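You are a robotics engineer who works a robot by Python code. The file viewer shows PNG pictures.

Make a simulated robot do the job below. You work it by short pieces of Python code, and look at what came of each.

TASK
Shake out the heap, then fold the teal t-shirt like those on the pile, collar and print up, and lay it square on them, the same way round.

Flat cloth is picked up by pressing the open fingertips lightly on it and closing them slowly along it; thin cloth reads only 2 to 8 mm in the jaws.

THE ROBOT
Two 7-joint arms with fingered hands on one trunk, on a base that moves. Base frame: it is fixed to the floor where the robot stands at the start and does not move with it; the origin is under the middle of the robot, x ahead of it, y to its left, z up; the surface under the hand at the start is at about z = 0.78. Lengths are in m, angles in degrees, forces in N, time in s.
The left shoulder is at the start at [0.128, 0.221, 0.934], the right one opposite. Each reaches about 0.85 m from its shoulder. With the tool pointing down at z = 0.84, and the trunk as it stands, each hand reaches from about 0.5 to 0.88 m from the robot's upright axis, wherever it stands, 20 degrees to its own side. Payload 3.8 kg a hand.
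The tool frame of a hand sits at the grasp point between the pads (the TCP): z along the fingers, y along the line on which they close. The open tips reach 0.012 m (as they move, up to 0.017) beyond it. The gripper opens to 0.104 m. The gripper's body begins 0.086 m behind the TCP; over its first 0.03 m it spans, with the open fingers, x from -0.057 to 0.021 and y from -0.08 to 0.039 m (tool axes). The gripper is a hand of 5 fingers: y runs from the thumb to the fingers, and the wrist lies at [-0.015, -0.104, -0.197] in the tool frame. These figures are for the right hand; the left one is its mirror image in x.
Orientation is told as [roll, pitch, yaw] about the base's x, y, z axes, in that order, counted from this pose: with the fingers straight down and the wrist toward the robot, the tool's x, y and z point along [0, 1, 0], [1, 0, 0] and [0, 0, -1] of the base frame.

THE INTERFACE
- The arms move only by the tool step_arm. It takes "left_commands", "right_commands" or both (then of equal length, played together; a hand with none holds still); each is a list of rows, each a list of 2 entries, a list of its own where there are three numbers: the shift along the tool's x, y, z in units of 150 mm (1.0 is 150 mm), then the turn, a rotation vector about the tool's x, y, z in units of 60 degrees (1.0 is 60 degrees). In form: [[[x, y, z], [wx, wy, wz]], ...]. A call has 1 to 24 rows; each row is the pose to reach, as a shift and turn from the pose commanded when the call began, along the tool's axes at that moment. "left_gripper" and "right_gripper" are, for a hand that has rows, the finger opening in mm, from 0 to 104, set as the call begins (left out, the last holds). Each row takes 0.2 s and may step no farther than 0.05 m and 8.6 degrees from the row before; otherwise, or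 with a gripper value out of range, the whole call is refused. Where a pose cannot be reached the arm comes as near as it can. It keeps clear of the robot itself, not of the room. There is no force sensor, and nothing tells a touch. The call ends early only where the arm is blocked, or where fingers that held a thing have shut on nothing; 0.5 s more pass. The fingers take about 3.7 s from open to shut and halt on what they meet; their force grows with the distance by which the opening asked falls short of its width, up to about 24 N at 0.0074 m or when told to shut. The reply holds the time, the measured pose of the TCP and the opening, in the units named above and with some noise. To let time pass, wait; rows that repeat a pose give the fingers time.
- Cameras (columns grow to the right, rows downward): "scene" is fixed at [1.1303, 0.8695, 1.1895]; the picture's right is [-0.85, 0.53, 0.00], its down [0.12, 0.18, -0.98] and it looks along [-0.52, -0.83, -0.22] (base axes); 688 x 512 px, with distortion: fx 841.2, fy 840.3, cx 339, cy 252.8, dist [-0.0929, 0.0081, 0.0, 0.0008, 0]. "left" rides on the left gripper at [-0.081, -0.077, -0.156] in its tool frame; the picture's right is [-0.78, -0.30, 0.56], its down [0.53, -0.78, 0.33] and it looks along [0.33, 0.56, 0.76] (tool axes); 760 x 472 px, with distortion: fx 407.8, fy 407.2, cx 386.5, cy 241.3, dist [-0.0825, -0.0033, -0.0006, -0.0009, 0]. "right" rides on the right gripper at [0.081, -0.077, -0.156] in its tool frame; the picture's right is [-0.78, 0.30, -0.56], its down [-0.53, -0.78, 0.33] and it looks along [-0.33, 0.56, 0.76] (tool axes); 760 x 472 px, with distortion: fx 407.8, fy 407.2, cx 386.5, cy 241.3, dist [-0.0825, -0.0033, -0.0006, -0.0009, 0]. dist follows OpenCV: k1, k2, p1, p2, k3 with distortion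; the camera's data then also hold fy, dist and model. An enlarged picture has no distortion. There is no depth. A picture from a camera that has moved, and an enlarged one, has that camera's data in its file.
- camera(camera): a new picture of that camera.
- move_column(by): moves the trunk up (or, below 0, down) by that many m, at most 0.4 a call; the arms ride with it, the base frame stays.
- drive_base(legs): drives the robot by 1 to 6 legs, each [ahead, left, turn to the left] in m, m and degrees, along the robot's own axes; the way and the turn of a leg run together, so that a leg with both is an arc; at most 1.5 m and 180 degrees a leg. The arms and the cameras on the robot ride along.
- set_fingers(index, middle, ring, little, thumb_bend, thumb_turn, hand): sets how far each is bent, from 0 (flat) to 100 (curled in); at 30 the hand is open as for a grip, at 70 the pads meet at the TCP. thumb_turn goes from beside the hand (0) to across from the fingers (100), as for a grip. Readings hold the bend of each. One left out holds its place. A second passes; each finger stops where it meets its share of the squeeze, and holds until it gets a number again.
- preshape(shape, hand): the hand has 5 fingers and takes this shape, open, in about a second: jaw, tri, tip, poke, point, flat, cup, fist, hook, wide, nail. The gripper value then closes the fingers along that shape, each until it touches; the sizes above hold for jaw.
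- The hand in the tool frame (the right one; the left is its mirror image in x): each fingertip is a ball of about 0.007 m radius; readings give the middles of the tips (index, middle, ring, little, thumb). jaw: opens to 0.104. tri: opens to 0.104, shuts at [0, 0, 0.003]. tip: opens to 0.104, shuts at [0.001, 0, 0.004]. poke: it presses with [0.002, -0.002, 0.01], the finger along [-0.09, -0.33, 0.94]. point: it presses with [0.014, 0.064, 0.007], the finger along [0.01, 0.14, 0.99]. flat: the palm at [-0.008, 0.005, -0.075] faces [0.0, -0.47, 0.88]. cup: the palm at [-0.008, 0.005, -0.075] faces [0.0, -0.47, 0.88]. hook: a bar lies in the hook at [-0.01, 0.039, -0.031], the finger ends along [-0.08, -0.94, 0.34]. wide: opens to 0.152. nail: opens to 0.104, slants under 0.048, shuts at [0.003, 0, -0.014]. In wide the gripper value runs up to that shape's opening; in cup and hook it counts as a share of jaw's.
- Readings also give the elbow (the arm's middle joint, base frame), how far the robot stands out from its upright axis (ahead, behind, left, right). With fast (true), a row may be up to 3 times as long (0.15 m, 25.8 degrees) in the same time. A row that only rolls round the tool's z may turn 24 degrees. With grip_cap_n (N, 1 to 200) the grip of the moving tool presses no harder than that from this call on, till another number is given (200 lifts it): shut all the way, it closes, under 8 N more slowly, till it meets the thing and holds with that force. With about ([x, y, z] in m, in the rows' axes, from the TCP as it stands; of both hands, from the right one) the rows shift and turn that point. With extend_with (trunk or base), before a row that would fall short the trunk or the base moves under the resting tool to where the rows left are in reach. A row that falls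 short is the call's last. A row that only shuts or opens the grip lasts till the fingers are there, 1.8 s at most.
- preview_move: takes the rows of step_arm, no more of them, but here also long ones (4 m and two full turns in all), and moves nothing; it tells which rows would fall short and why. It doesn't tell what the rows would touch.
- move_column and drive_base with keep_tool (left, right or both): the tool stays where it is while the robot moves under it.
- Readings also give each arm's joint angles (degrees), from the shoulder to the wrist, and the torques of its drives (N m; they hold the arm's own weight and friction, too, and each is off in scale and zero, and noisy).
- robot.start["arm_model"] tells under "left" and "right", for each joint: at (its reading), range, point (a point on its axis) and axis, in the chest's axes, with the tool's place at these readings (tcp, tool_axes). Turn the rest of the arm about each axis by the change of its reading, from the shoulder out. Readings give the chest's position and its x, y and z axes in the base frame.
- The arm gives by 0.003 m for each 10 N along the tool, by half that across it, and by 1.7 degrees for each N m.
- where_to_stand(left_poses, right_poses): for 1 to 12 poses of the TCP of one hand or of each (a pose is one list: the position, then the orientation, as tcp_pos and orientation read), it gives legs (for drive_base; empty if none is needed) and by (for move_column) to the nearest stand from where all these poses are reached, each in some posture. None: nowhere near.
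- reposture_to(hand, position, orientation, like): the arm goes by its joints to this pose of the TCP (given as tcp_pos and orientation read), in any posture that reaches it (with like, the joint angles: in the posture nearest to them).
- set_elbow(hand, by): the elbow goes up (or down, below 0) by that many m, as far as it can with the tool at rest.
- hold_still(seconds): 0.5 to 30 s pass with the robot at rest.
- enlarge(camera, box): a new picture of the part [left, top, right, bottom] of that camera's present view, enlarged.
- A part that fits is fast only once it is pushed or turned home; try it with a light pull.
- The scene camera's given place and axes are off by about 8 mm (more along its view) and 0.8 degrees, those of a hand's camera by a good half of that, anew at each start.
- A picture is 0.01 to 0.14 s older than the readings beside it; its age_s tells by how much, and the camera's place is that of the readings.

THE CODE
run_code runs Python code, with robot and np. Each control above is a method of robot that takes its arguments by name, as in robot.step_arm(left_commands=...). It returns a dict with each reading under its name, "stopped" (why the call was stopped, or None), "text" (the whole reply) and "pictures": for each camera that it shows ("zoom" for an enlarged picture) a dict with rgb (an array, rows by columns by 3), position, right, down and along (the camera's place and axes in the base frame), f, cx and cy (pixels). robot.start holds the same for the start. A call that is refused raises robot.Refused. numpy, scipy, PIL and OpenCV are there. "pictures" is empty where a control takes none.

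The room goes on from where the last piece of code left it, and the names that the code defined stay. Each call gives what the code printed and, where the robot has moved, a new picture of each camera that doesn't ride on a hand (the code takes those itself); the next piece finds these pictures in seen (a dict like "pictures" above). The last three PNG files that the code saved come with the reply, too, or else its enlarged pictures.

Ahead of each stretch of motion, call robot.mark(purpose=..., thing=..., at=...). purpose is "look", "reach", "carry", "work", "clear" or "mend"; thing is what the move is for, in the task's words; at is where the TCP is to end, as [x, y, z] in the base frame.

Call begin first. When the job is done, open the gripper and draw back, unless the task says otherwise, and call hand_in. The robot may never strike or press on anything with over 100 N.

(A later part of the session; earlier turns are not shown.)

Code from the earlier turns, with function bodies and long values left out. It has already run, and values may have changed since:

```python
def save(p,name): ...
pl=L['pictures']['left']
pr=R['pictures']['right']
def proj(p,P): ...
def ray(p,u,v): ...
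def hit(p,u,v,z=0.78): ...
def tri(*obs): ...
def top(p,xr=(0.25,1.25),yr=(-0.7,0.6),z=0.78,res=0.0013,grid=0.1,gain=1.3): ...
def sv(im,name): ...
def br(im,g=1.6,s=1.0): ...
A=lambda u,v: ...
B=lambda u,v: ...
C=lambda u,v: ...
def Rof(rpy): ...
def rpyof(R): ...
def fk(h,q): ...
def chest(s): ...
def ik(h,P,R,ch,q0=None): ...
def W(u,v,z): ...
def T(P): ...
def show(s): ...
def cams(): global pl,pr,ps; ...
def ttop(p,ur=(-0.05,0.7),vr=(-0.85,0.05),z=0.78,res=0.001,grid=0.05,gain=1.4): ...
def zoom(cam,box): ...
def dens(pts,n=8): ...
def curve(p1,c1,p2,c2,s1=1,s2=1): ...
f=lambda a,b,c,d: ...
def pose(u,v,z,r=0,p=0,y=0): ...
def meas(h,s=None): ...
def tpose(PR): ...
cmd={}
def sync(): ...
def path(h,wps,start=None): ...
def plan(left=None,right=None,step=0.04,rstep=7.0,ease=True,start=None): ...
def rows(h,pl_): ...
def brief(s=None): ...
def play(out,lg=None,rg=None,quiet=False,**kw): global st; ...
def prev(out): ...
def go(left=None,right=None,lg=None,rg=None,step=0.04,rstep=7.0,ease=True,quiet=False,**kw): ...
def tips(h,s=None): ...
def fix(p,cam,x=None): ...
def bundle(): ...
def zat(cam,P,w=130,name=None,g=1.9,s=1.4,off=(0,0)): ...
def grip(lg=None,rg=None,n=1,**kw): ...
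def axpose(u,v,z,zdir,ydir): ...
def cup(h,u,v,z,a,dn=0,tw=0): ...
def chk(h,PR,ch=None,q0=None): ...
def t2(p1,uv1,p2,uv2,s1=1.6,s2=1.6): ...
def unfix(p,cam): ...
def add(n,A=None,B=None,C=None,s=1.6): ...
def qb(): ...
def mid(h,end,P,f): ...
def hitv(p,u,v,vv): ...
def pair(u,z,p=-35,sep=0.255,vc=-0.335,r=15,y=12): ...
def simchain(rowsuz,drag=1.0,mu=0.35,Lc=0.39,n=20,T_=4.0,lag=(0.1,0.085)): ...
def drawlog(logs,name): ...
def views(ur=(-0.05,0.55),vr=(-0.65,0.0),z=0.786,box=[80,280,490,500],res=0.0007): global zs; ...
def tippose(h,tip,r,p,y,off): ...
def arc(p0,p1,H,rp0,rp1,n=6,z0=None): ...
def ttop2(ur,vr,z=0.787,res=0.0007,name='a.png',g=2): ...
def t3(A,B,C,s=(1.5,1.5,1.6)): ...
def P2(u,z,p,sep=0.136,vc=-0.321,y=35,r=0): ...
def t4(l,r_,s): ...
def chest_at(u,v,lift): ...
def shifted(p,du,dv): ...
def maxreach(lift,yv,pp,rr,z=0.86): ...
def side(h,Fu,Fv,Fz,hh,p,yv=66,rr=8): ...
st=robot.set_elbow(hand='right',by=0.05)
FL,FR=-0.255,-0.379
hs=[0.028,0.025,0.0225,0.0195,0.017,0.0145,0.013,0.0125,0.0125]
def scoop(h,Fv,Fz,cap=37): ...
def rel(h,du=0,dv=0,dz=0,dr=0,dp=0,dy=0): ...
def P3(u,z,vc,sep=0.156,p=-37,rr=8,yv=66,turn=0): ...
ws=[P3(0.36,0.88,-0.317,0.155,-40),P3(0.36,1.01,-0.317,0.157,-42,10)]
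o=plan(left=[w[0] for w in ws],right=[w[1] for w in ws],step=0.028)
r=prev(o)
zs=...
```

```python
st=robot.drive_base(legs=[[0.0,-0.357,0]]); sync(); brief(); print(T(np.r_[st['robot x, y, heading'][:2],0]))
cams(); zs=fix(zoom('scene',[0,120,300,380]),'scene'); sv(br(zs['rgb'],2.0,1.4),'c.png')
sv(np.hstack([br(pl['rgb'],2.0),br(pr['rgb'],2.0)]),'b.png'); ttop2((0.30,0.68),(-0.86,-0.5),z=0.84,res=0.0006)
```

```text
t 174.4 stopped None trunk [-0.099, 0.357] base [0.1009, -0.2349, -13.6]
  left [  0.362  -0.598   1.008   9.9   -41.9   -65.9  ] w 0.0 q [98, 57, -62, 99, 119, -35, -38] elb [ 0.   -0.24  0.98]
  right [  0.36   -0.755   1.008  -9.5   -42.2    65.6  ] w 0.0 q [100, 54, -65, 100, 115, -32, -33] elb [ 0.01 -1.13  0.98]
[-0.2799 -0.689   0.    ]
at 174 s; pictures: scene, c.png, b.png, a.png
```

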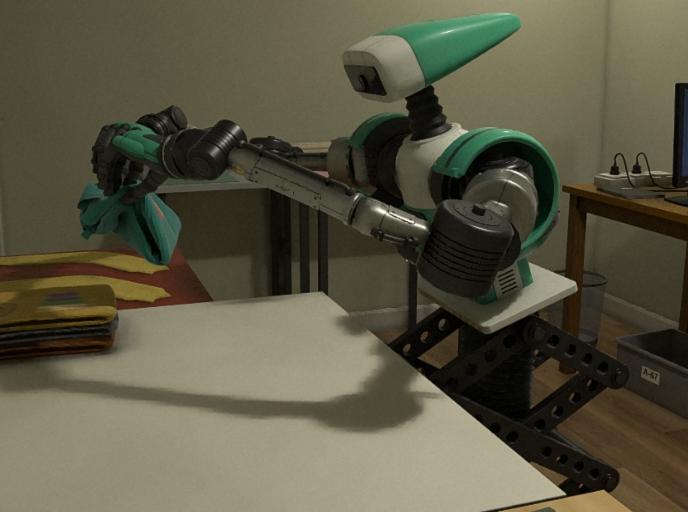

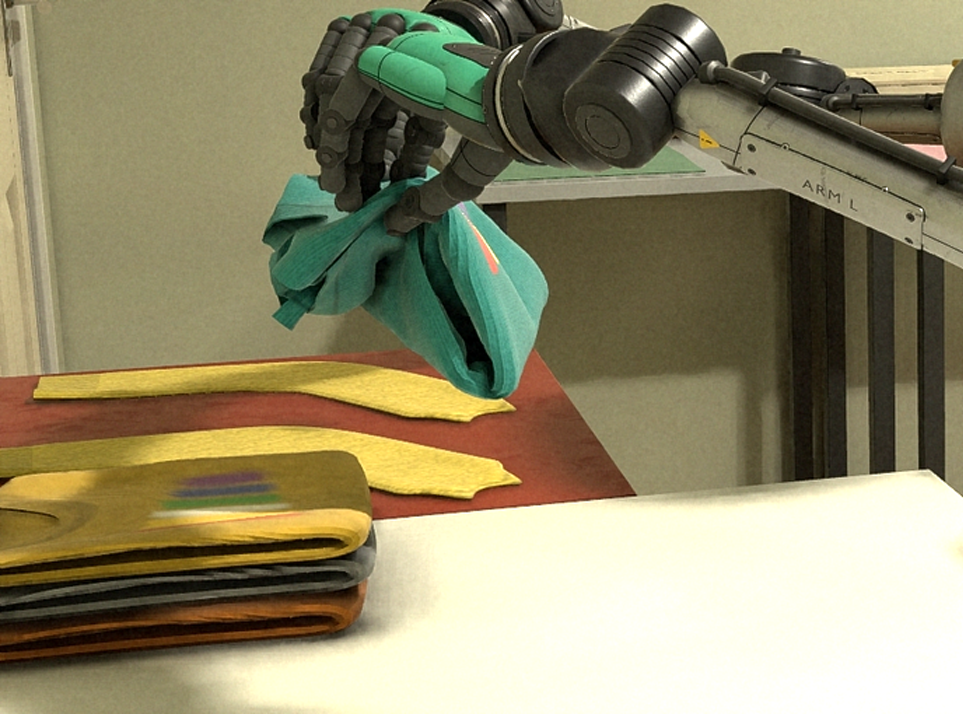

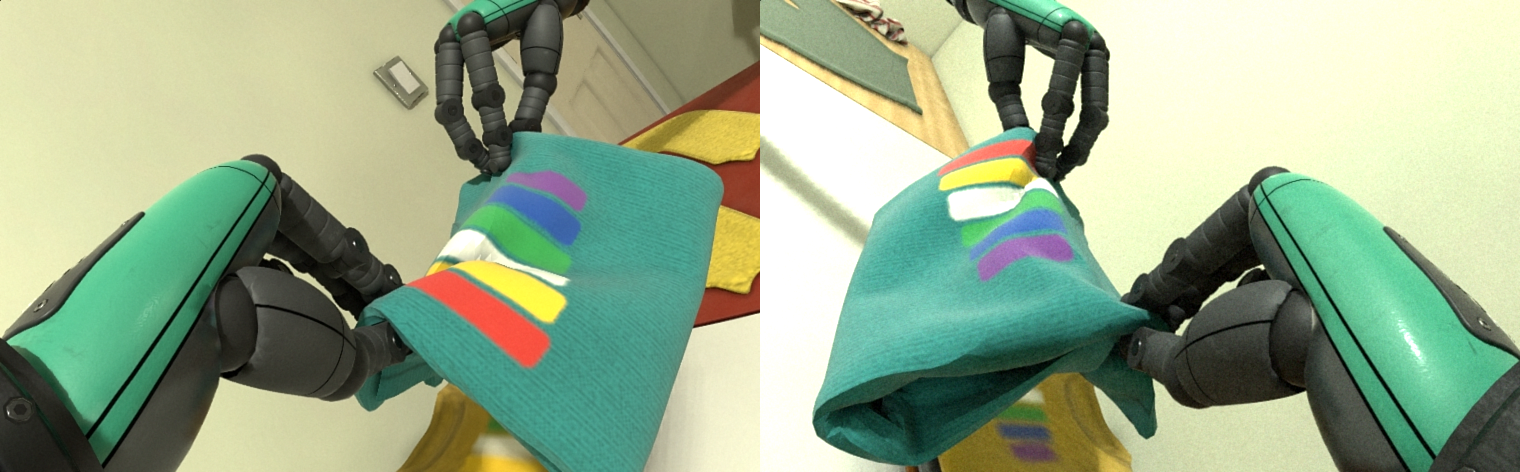

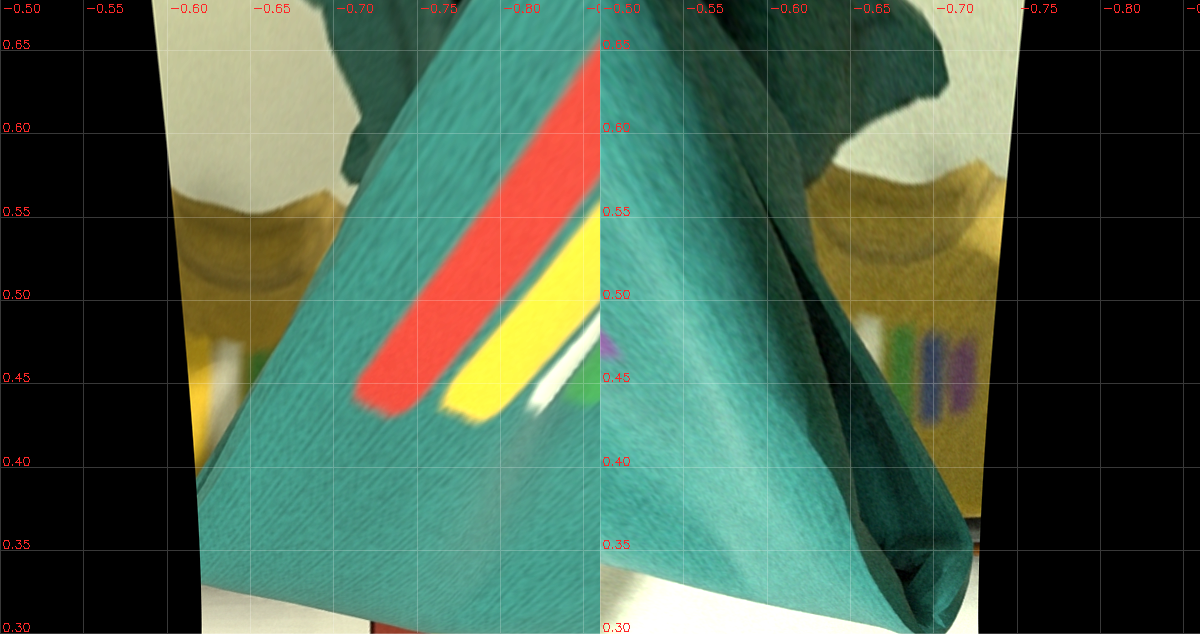

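```python
vc=-0.675
ws=[P3(0.425,0.985,vc,0.157,-42,13),P3(0.462,0.955,vc,0.157,-42,16),P3(0.495,0.932,vc,0.157,-42,19),P3(0.517,0.91,vc,0.157,-42,21)]
o=plan(left=[w[0] for w in ws],right=[w[1] for w in ws],step=0.022); r=prev(o)
if 'every row' in r['text']:
    robot.mark(purpose='carry',thing='folded teal t-shirt',at=P3(0.523,0.857,vc)[1][0].tolist())
    play(o)
    cams(); zs=fix(zoom('scene',[0,210,180,370]),'scene'); sv(br(zs['rgb'],2.2,1.4),'c.png')
    sv(np.hstack([br(pl['rgb'],2.0),br(pr['rgb'],2.0)]),'b.png')
```

```text
every row is in reach
left fingertips at the last pose, as now bent (base frame): [[0.894, -0.341, 0.908], [0.91, -0.334, 0.913], [0.922, -0.32, 0.918], [0.93, -0.309, 0.93], [0.898, -0.325, 0.901]]
right fingertips at the last pose, as now bent (base frame): [[0.863, -0.476, 0.908], [0.873, -0.49, 0.914], [0.877, -0.506, 0.918], [0.879, -0.52, 0.931], [0.859, -0.49, 0.902]]
t 177.3 stopped None trunk [-0.099, 0.357] base [0.1009, -0.2348, -13.6]
  left [  0.516  -0.596   0.91   20.7   -41.9   -65.6  ] w 0.0 q [90, 33, -58, 63, 119, -33, -69] elb [ 0.07 -0.33  0.93]
  right [  0.517  -0.753   0.91  -20.9   -42.1    65.8  ] w 0.0 q [91, 30, -59, 62, 116, -30, -66] elb [ 0.08 -1.03  0.93]
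at 177 s; pictures: scene, c.png, b.png
```

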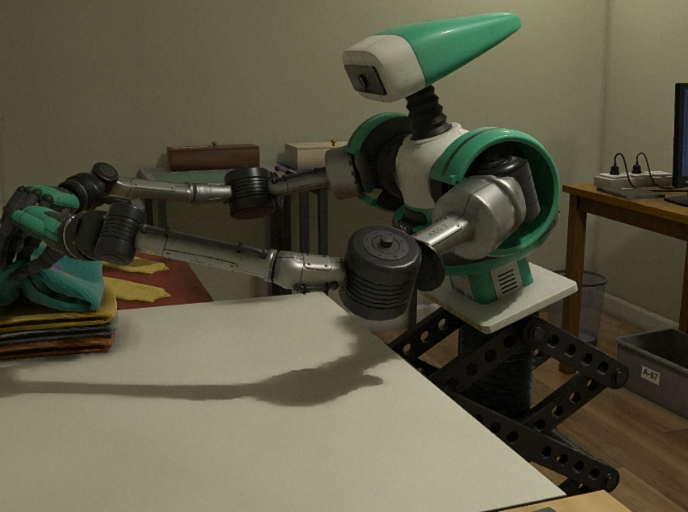

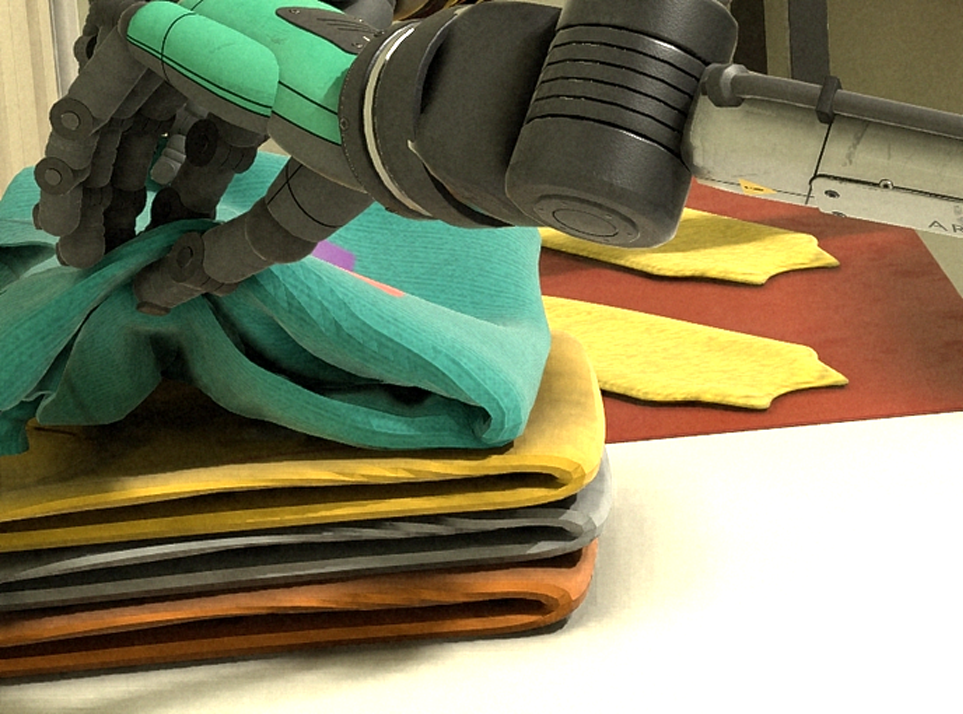

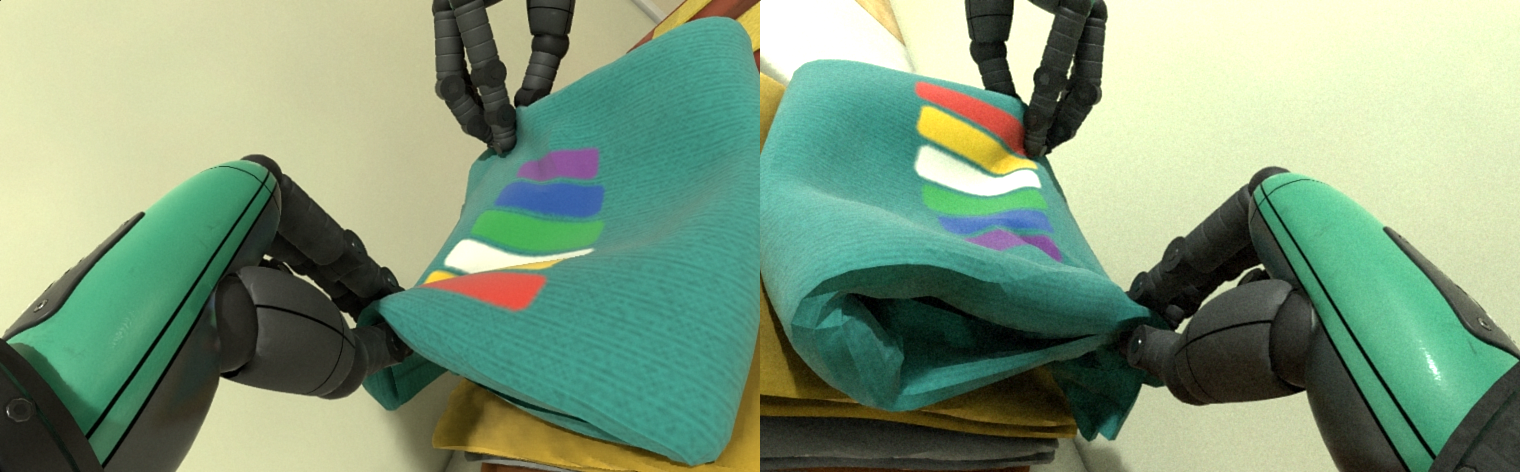

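```python
ws=[P3(0.515,0.892,vc,0.157,-42,24),P3(0.510,0.874,vc,0.157,-42,22),P3(0.510,0.862,vc,0.157,-42,17)]
o=plan(left=[w[0] for w in ws],right=[w[1] for w in ws],step=0.009,rstep=3); r=prev(o)
if 'every row' in r['text']:
    tq=(st['left_joint torques'][0],st['right_joint torques'][0])
    play(o); print(tq,st['left_joint torques'][0],st['right_joint torques'][0])
    cams(); zs=fix(zoom('scene',[0,230,160,370]),'scene'); sv(br(zs['rgb'],2.2,1.4),'c.png')
    sv(np.hstack([br(pl['rgb'],2.0),br(pr['rgb'],2.0)]),'b.png')
```

```text
every row is in reach
left fingertips at the last pose, as now bent (base frame): [[0.889, -0.339, 0.861], [0.904, -0.332, 0.864], [0.916, -0.32, 0.868], [0.925, -0.308, 0.881], [0.893, -0.324, 0.852]]
right fingertips at the last pose, as now bent (base frame): [[0.855, -0.473, 0.861], [0.866, -0.487, 0.864], [0.872, -0.504, 0.868], [0.875, -0.518, 0.881], [0.853, -0.488, 0.855]]
t 180.0 stopped None trunk [-0.099, 0.357] base [0.1009, -0.2348, -13.6]
  left [  0.511  -0.596   0.862  17.    -42.1   -65.9  ] w 0.0 q [84, 30, -53, 58, 122, -37, -76] elb [ 0.07 -0.34  0.91]
  right [  0.51   -0.754   0.864 -17.2   -42.1    66.2  ] w 0.0 q [85, 27, -54, 59, 120, -35, -74] elb [ 0.07 -1.03  0.91]
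(17.63, 18.97) 17.22 16.8
at 180 s; pictures: scene, c.png, b.png
```

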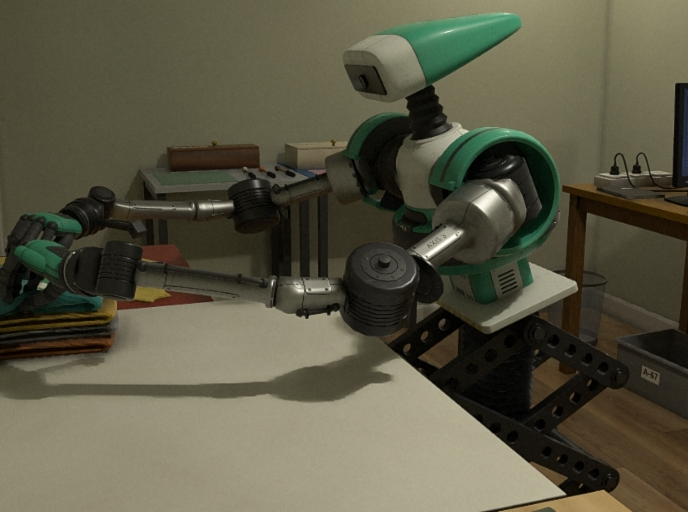

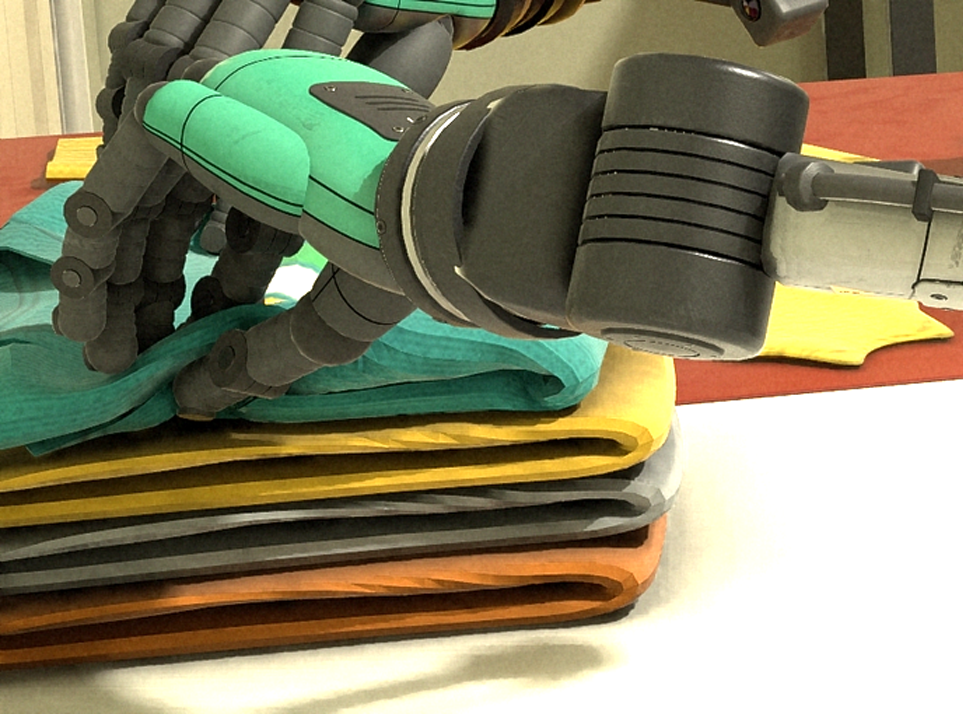

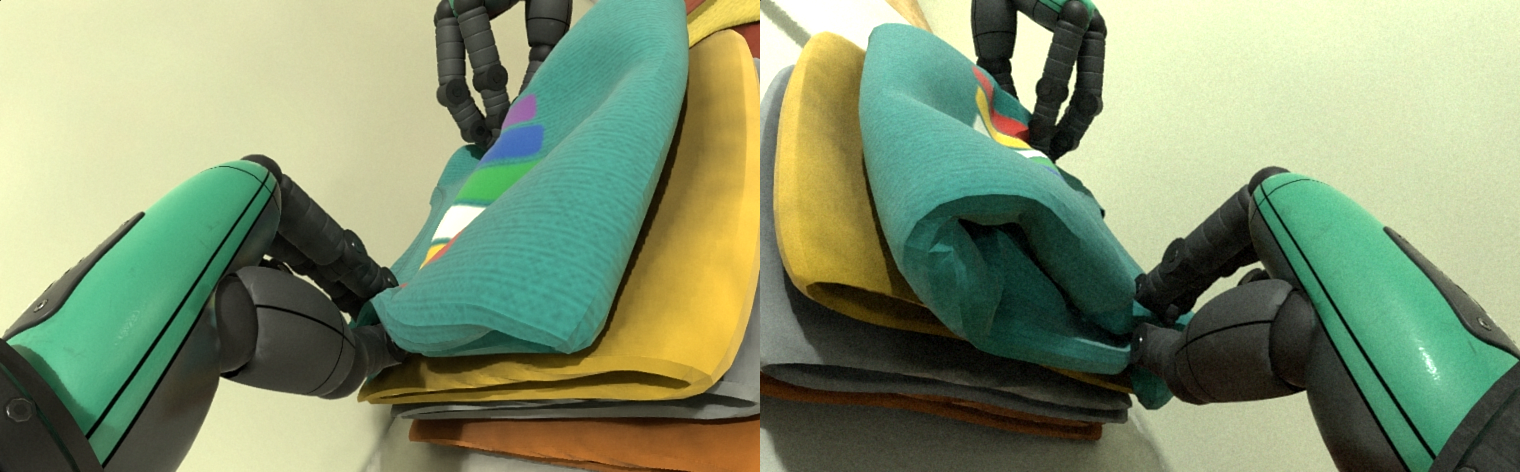

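```python
ws=[P3(0.503,0.90,vc,0.157,-41,20),P3(0.47,0.95,vc,0.157,-40,23),P3(0.437,0.975,vc,0.157,-39,25)]
o1=plan(left=[w[0] for w in ws],right=[w[1] for w in ws],step=0.025)
ws=[P3(0.445,0.955,vc,0.157,-38,28),P3(0.478,0.933,vc,0.157,-37,32),P3(0.497,0.91,vc,0.157,-36,35),P3(0.508,0.89,vc,0.157,-36,37)]
o2=plan(left=[w[0] for w in ws],right=[w[1] for w in ws],step=0.018,start={h:o1[h][-1] for h in o1})
o={h:o1[h]+o2[h] for h in o1}; print(len(o['left'])); r=prev(o)
e=P3(0.52,0.865,vc,0.157,-36,37)
chk('left',e[0]); print('camera',T(e[0][0]+e[0][1]@np.array([-0.081,-0.077,-0.156])),'thumb base',T(e[0][0]+e[0][1]@np.array([0,-0.05,-0.08])))
if 'every row' in r['text']:
    robot.mark(purpose='mend',thing='folded teal t-shirt, humped on the pile',at=e[1][0].tolist())
    play(o)
    cams(); zs=fix(zoom('scene',[0,230,160,370]),'scene'); sv(br(zs['rgb'],2.2,1.4),'c.png')
    sv(np.hstack([br(pl['rgb'],2.0),br(pr['rgb'],2.0)]),'b.png')
```

```text
14
every row is in reach
left fingertips at the last pose, as now bent (base frame): [[0.889, -0.338, 0.887], [0.901, -0.329, 0.895], [0.909, -0.316, 0.904], [0.912, -0.305, 0.919], [0.891, -0.321, 0.882]]
right fingertips at the last pose, as now bent (base frame): [[0.855, -0.474, 0.886], [0.862, -0.486, 0.894], [0.863, -0.504, 0.904], [0.862, -0.514, 0.92], [0.851, -0.489, 0.884]]
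left [  0.52  -0.6    0.86  37.   -36.   -66.  ] q [ 82  34 -56  74  80 -20 -46] err 0.000 0.0 elb [ 0.06 -0.33  0.9 ] wr [ 0.35 -0.47  0.94]
camera [ 0.3317 -0.5634  0.8811] thumb base [ 0.4443 -0.5448  0.8873]
t 183.4 stopped None trunk [-0.099, 0.357] base [0.1009, -0.2348, -13.6]
  left [  0.508  -0.596   0.89   36.8   -36.2   -66.   ] w 0.0 q [98, 41, -80, 79, 80, -11, -29] elb [ 0.06 -0.3   0.96]
  right [  0.508  -0.753   0.89  -37.1   -36.1    66.2  ] w 0.0 q [98, 37, -80, 78, 65, -11, -14] elb [ 0.07 -1.07  0.96]
at 184 s; pictures: scene, c.png, b.png
```

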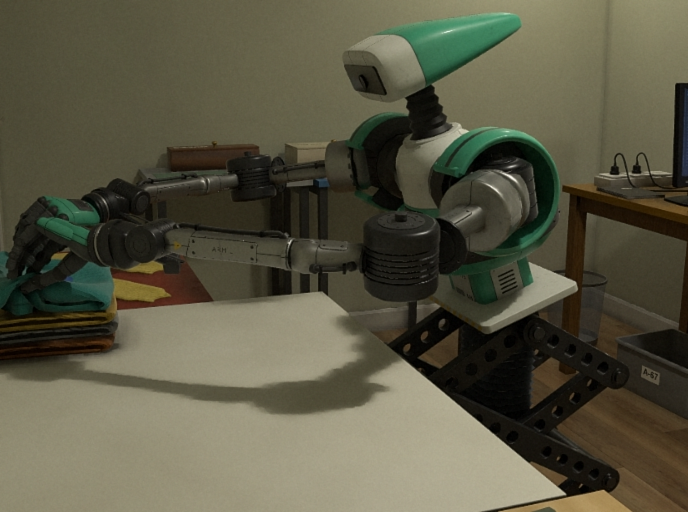

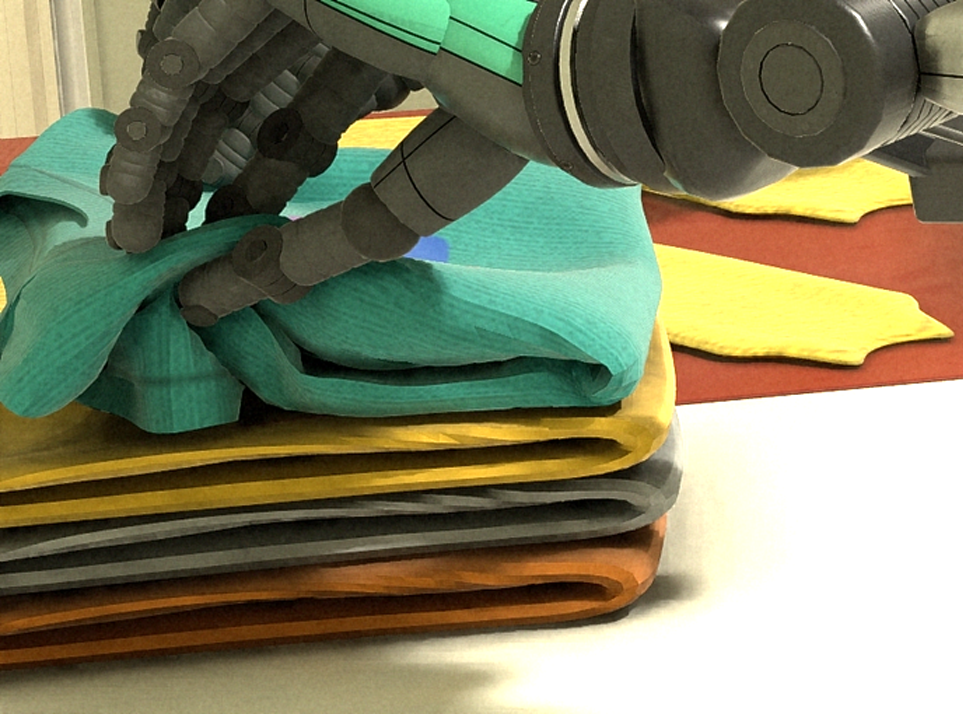

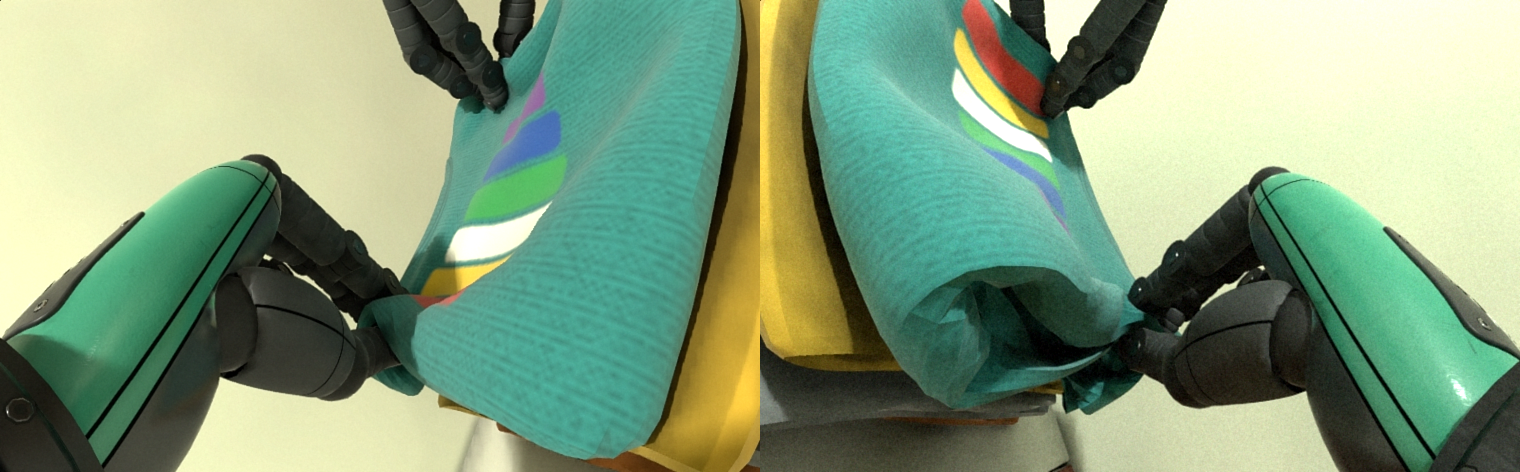

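```python
ws=[P3(0.510,0.903,vc,0.157,-36,36),P3(0.514,0.909,vc,0.157,-37,34)]
o=plan(left=[w[0] for w in ws],right=[w[1] for w in ws],step=0.009,rstep=3); play(o,quiet=True)
cams(); zs=fix(zoom('scene',[0,230,160,370]),'scene'); sv(br(zs['rgb'],2.2,1.2),'a.png')
sv(np.hstack([br(pl['rgb'],2.0),br(pr['rgb'],2.0)]),'b.png')
```

```text
at 187 s; pictures: scene, a.png, b.png
```

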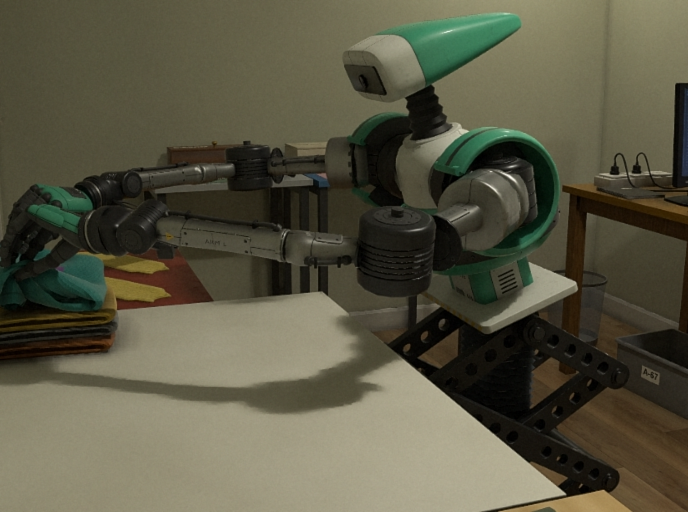

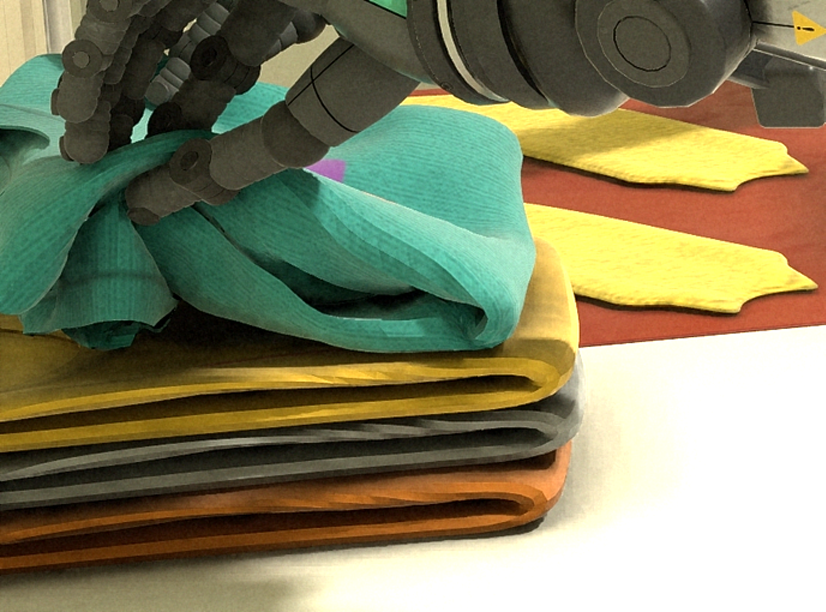

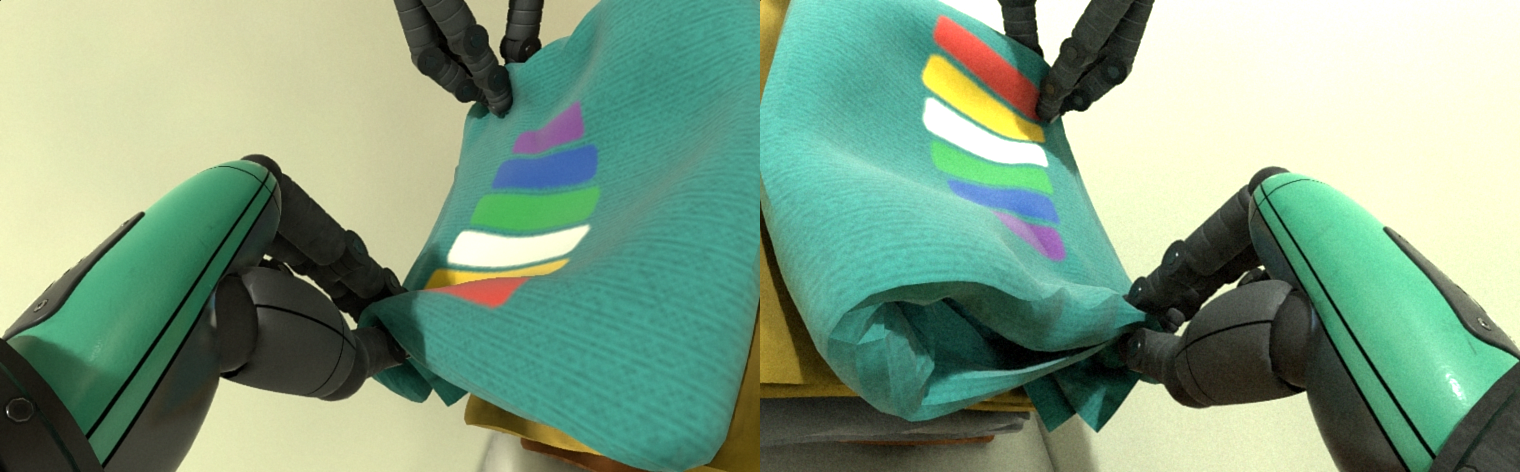

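```python
import inspect
cams()
brief()
print(tpose(cmd['left']),tpose(cmd['right']))
save(pl,'a.png');save(pr,'b.png')
z=zoom('scene',[0,200,200,380])
```

```text
t 186.5 stopped None trunk [-0.099, 0.357] base [0.1009, -0.2348, -13.6]
  left [  0.514  -0.596   0.909  34.1   -37.1   -65.8  ] w 0.0 q [99, 40, -77, 76, 98, -14, -44] elb [ 0.06 -0.3   0.96]
  right [  0.515  -0.754   0.91  -34.3   -37.     66.2  ] w 0.0 q [104, 37, -84, 75, 91, -11, -33] elb [ 0.07 -1.06  0.98]
[  0.514   -0.5965   0.909   34.     -37.     -66.    ] [  0.514   -0.7535   0.909  -34.     -37.      66.    ]
at 188 s; pictures: a.png, b.png
```

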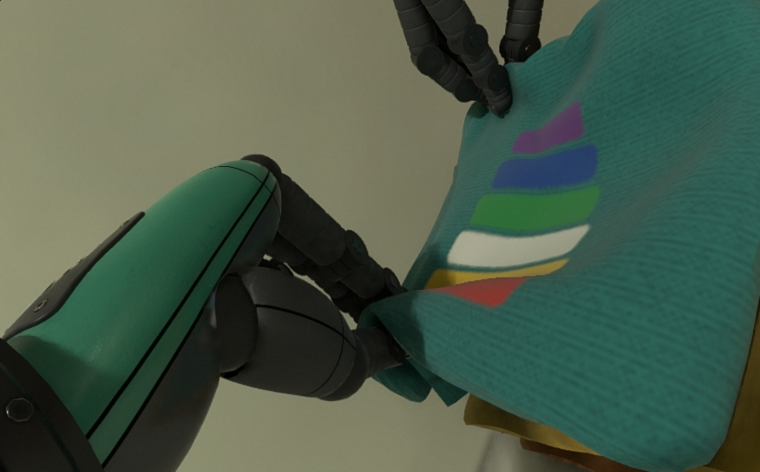

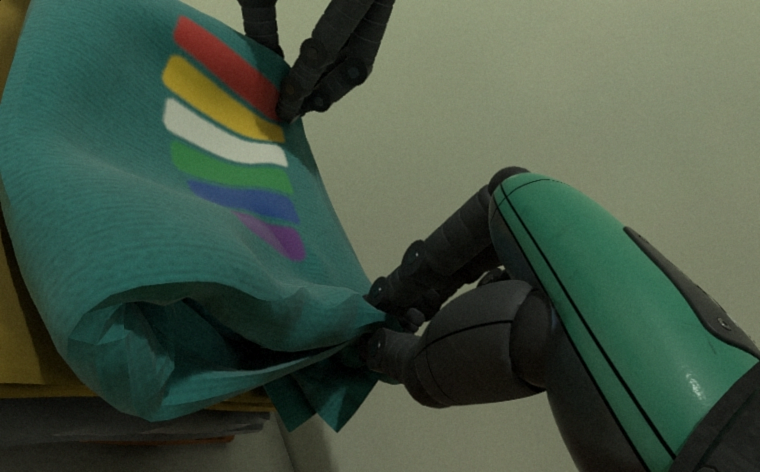

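```python
z=zoom('scene',[0,210,200,370]); sv(br(z['rgb'],1.8,1.5),'a.png')
z=zoom('left',[300,250,560,420]); sv(br(z['rgb'],2.2,1.3),'b.png')
z=zoom('right',[180,280,460,460]); sv(br(z['rgb'],2.2,1.3),'c.png')
for h in ('left','right'): print(np.round([T(p) for p in tips(h)],3))
```

```text
[[ 0.515 -0.604  0.907]
 [ 0.525 -0.593  0.913]
 [ 0.532 -0.577  0.922]
 [ 0.533 -0.566  0.937]
 [ 0.514 -0.588  0.9  ]]
[[ 0.515 -0.745  0.907]
 [ 0.526 -0.757  0.914]
 [ 0.532 -0.772  0.923]
 [ 0.534 -0.783  0.939]
 [ 0.514 -0.761  0.903]]
at 188 s; pictures: a.png, b.png, c.png
```

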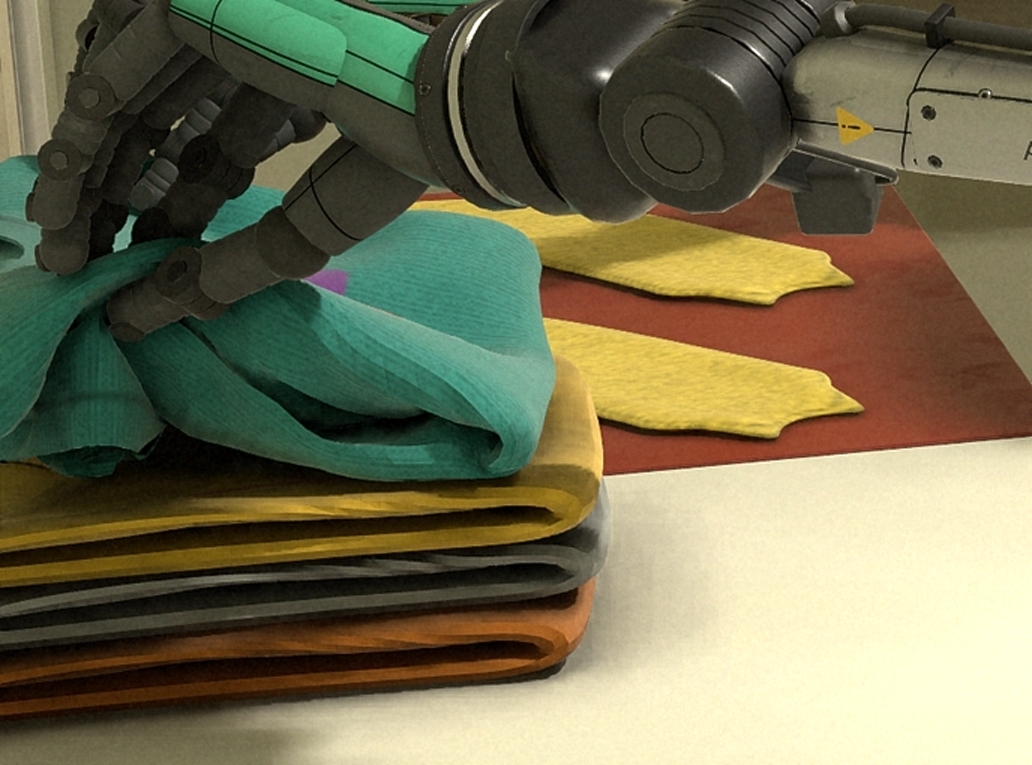

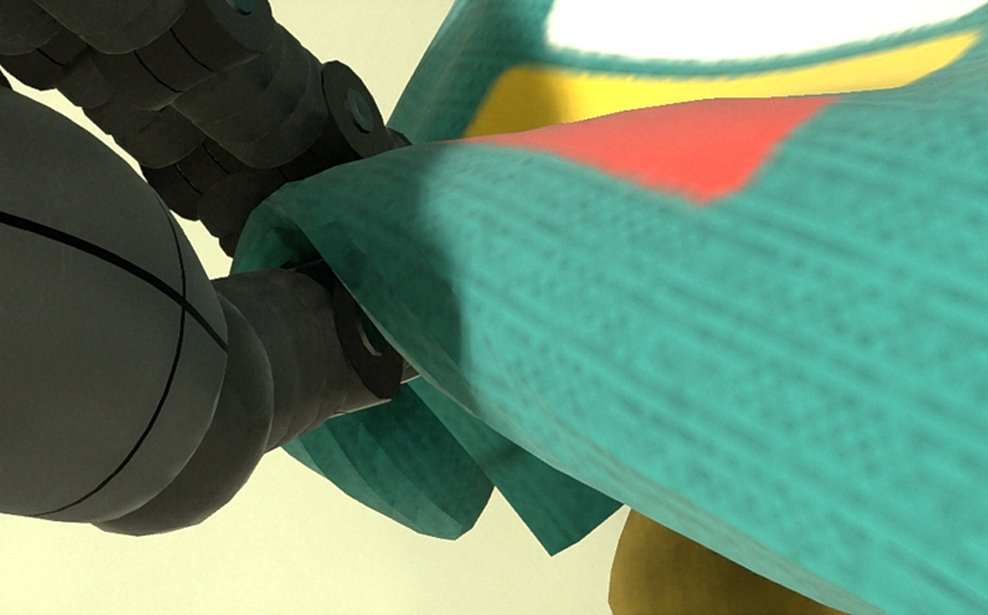

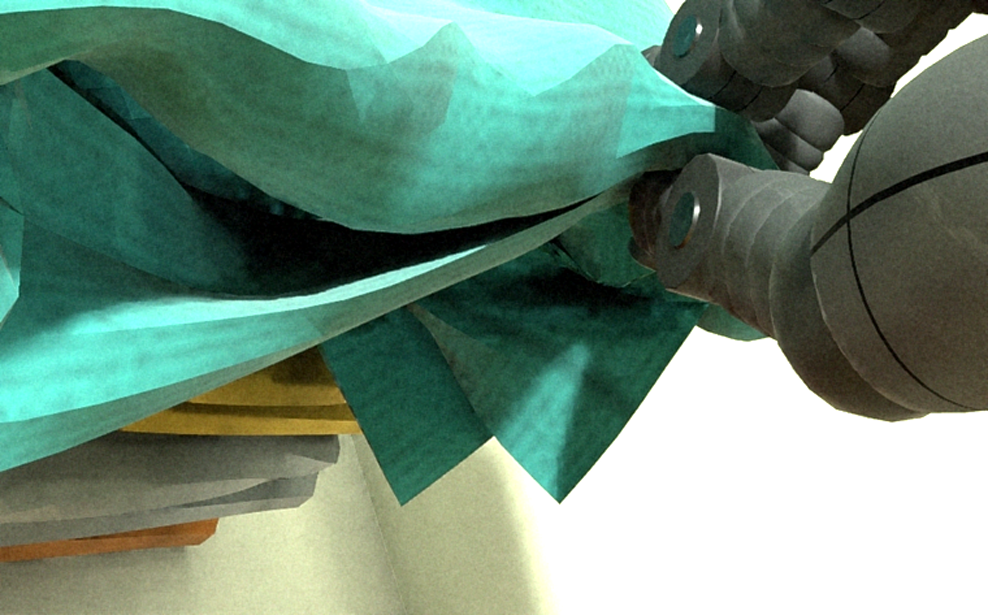

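```python
w=[P3(0.511,0.899,vc,0.157,-37,34),P3(0.502,0.888,vc,0.157,-37,33),P3(0.498,0.876,vc,0.157,-37,30)]
o=plan(left=[a for a,b in w],right=[b for a,b in w],step=0.008,rstep=3)
r=prev(o); print(r['text'][:200])
if 'every row' in r['text']:
    robot.mark(purpose='carry',thing='folded teal t-shirt',at=[float(x) for x in W(0.5,vc,0.876)])
    play(o)
cams()
z=zoom('scene',[0,210,200,370]); sv(br(z['rgb'],1.8,1.5),'a.png')
sv(br(pl['rgb'],2.0,1.3),'b.png'); sv(br(pr['rgb'],2.0,1.3),'c.png')
```

```text
every row is in reach
left fingertips at the last pose, as now bent (base frame): [[0.877, -0.335, 0.873], [0.891, -0.328, 0.879], [0.901, -0.315, 0.887], [0.906, -0.304, 0.902], [0.88, -0.319, 0.866]]
right fingertips at the last pose, as now bent (base frame): [[0.843, -0.472, 0.873], [0.852, -0.487, 0.879], [0.856, -0.502, 0.887], [0.856, -0.513, 0.903], [0.84, -0.487, 0.868]]
every row is in reach
left fingertips at the last pose, as now bent (base frame): [[0.877, -0.335, 0.873], [0.891, -0.328, 0.879], [0.901, -0.315, 0.887], [0.906, -0.304, 0.902], [0.88, -0.319, 0.866]
t 190.1 stopped None trunk [-0.099, 0.357] base [0.1009, -0.2348, -13.6]
  left [  0.498  -0.596   0.876  30.2   -36.8   -66.1  ] w 0.0 q [92, 41, -72, 77, 105, -17, -53] elb [ 0.05 -0.3   0.94]
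  right [  0.498  -0.753   0.876 -30.4   -36.9    66.1  ] w 0.0 q [97, 38, -79, 77, 100, -13, -44] elb [ 0.06 -1.07  0.96]
at 191 s; pictures: scene, a.png, b.png, c.png
```

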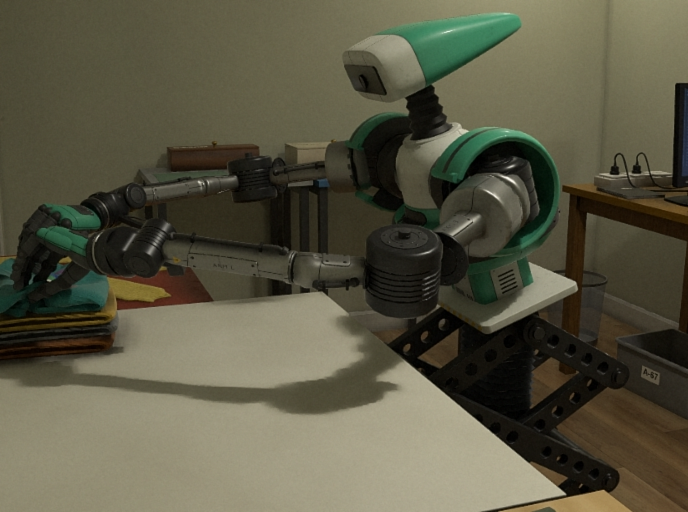

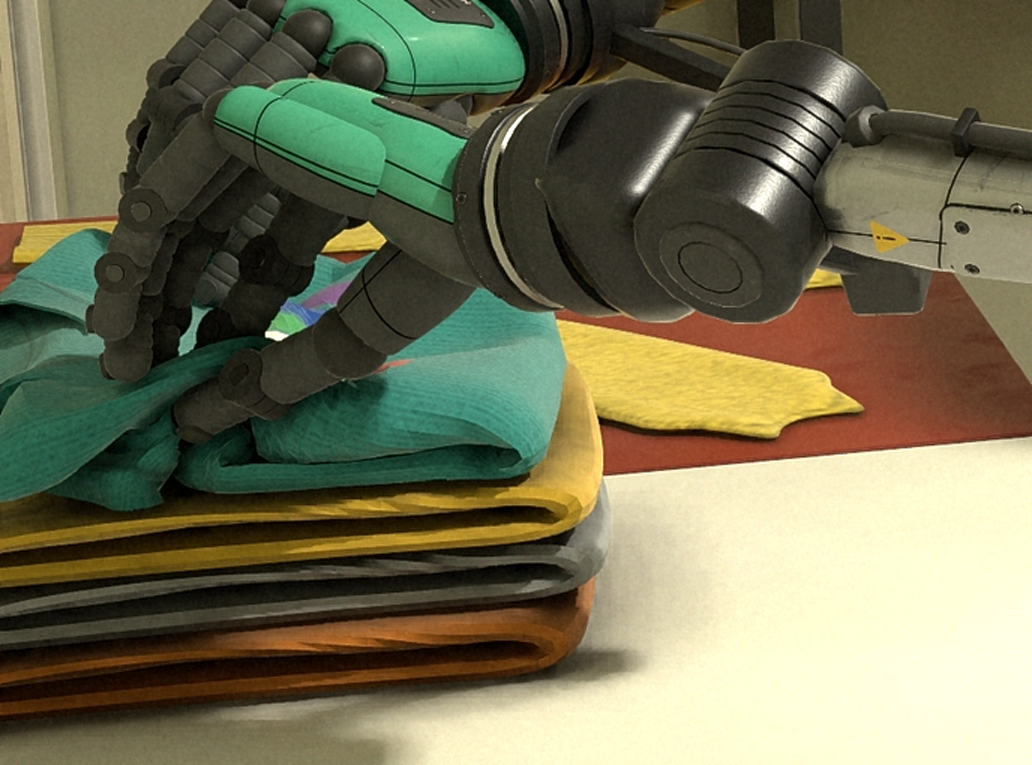

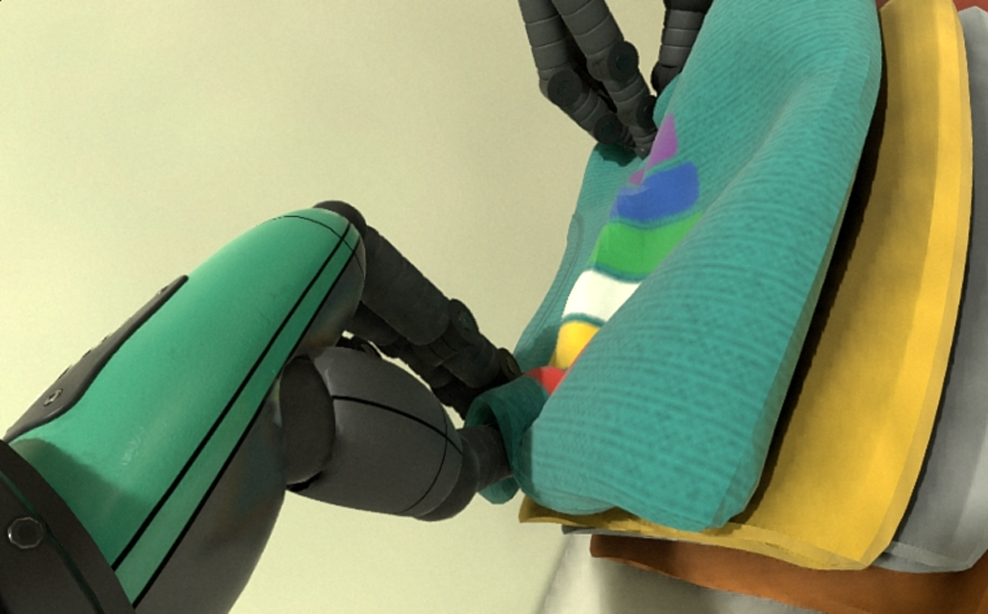

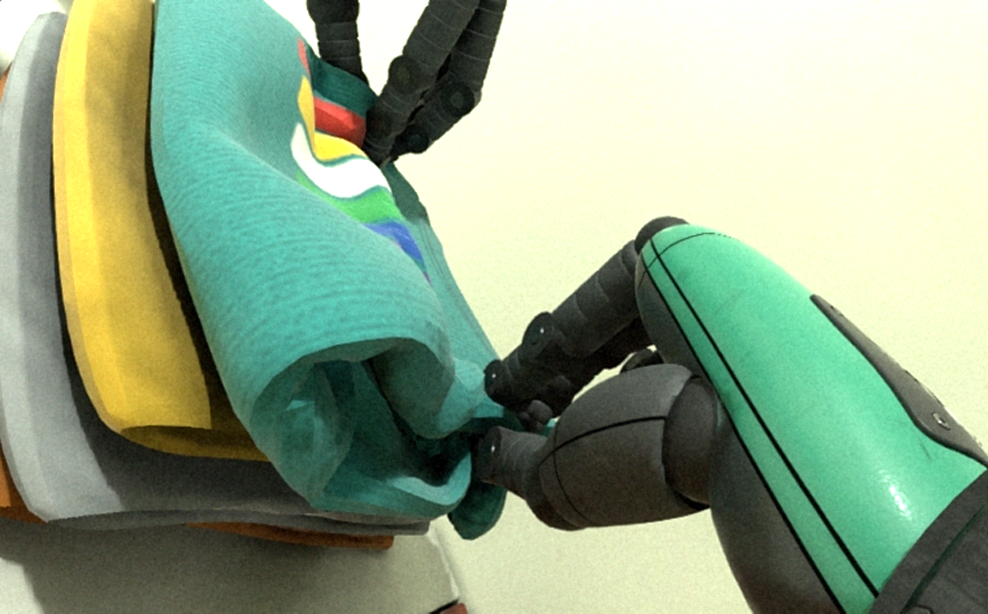

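```python
z=zoom('scene',[0,265,90,335]); sv(br(z['rgb'],2.2,1.0),'a.png')
z=zoom('left',[320,270,520,420]); sv(br(z['rgb'],2.6,1.0),'b.png')
z=zoom('right',[220,270,460,430]); sv(br(z['rgb'],2.4,1.0),'c.png')
```

```text
at 194 s; pictures: a.png, b.png, c.png
```

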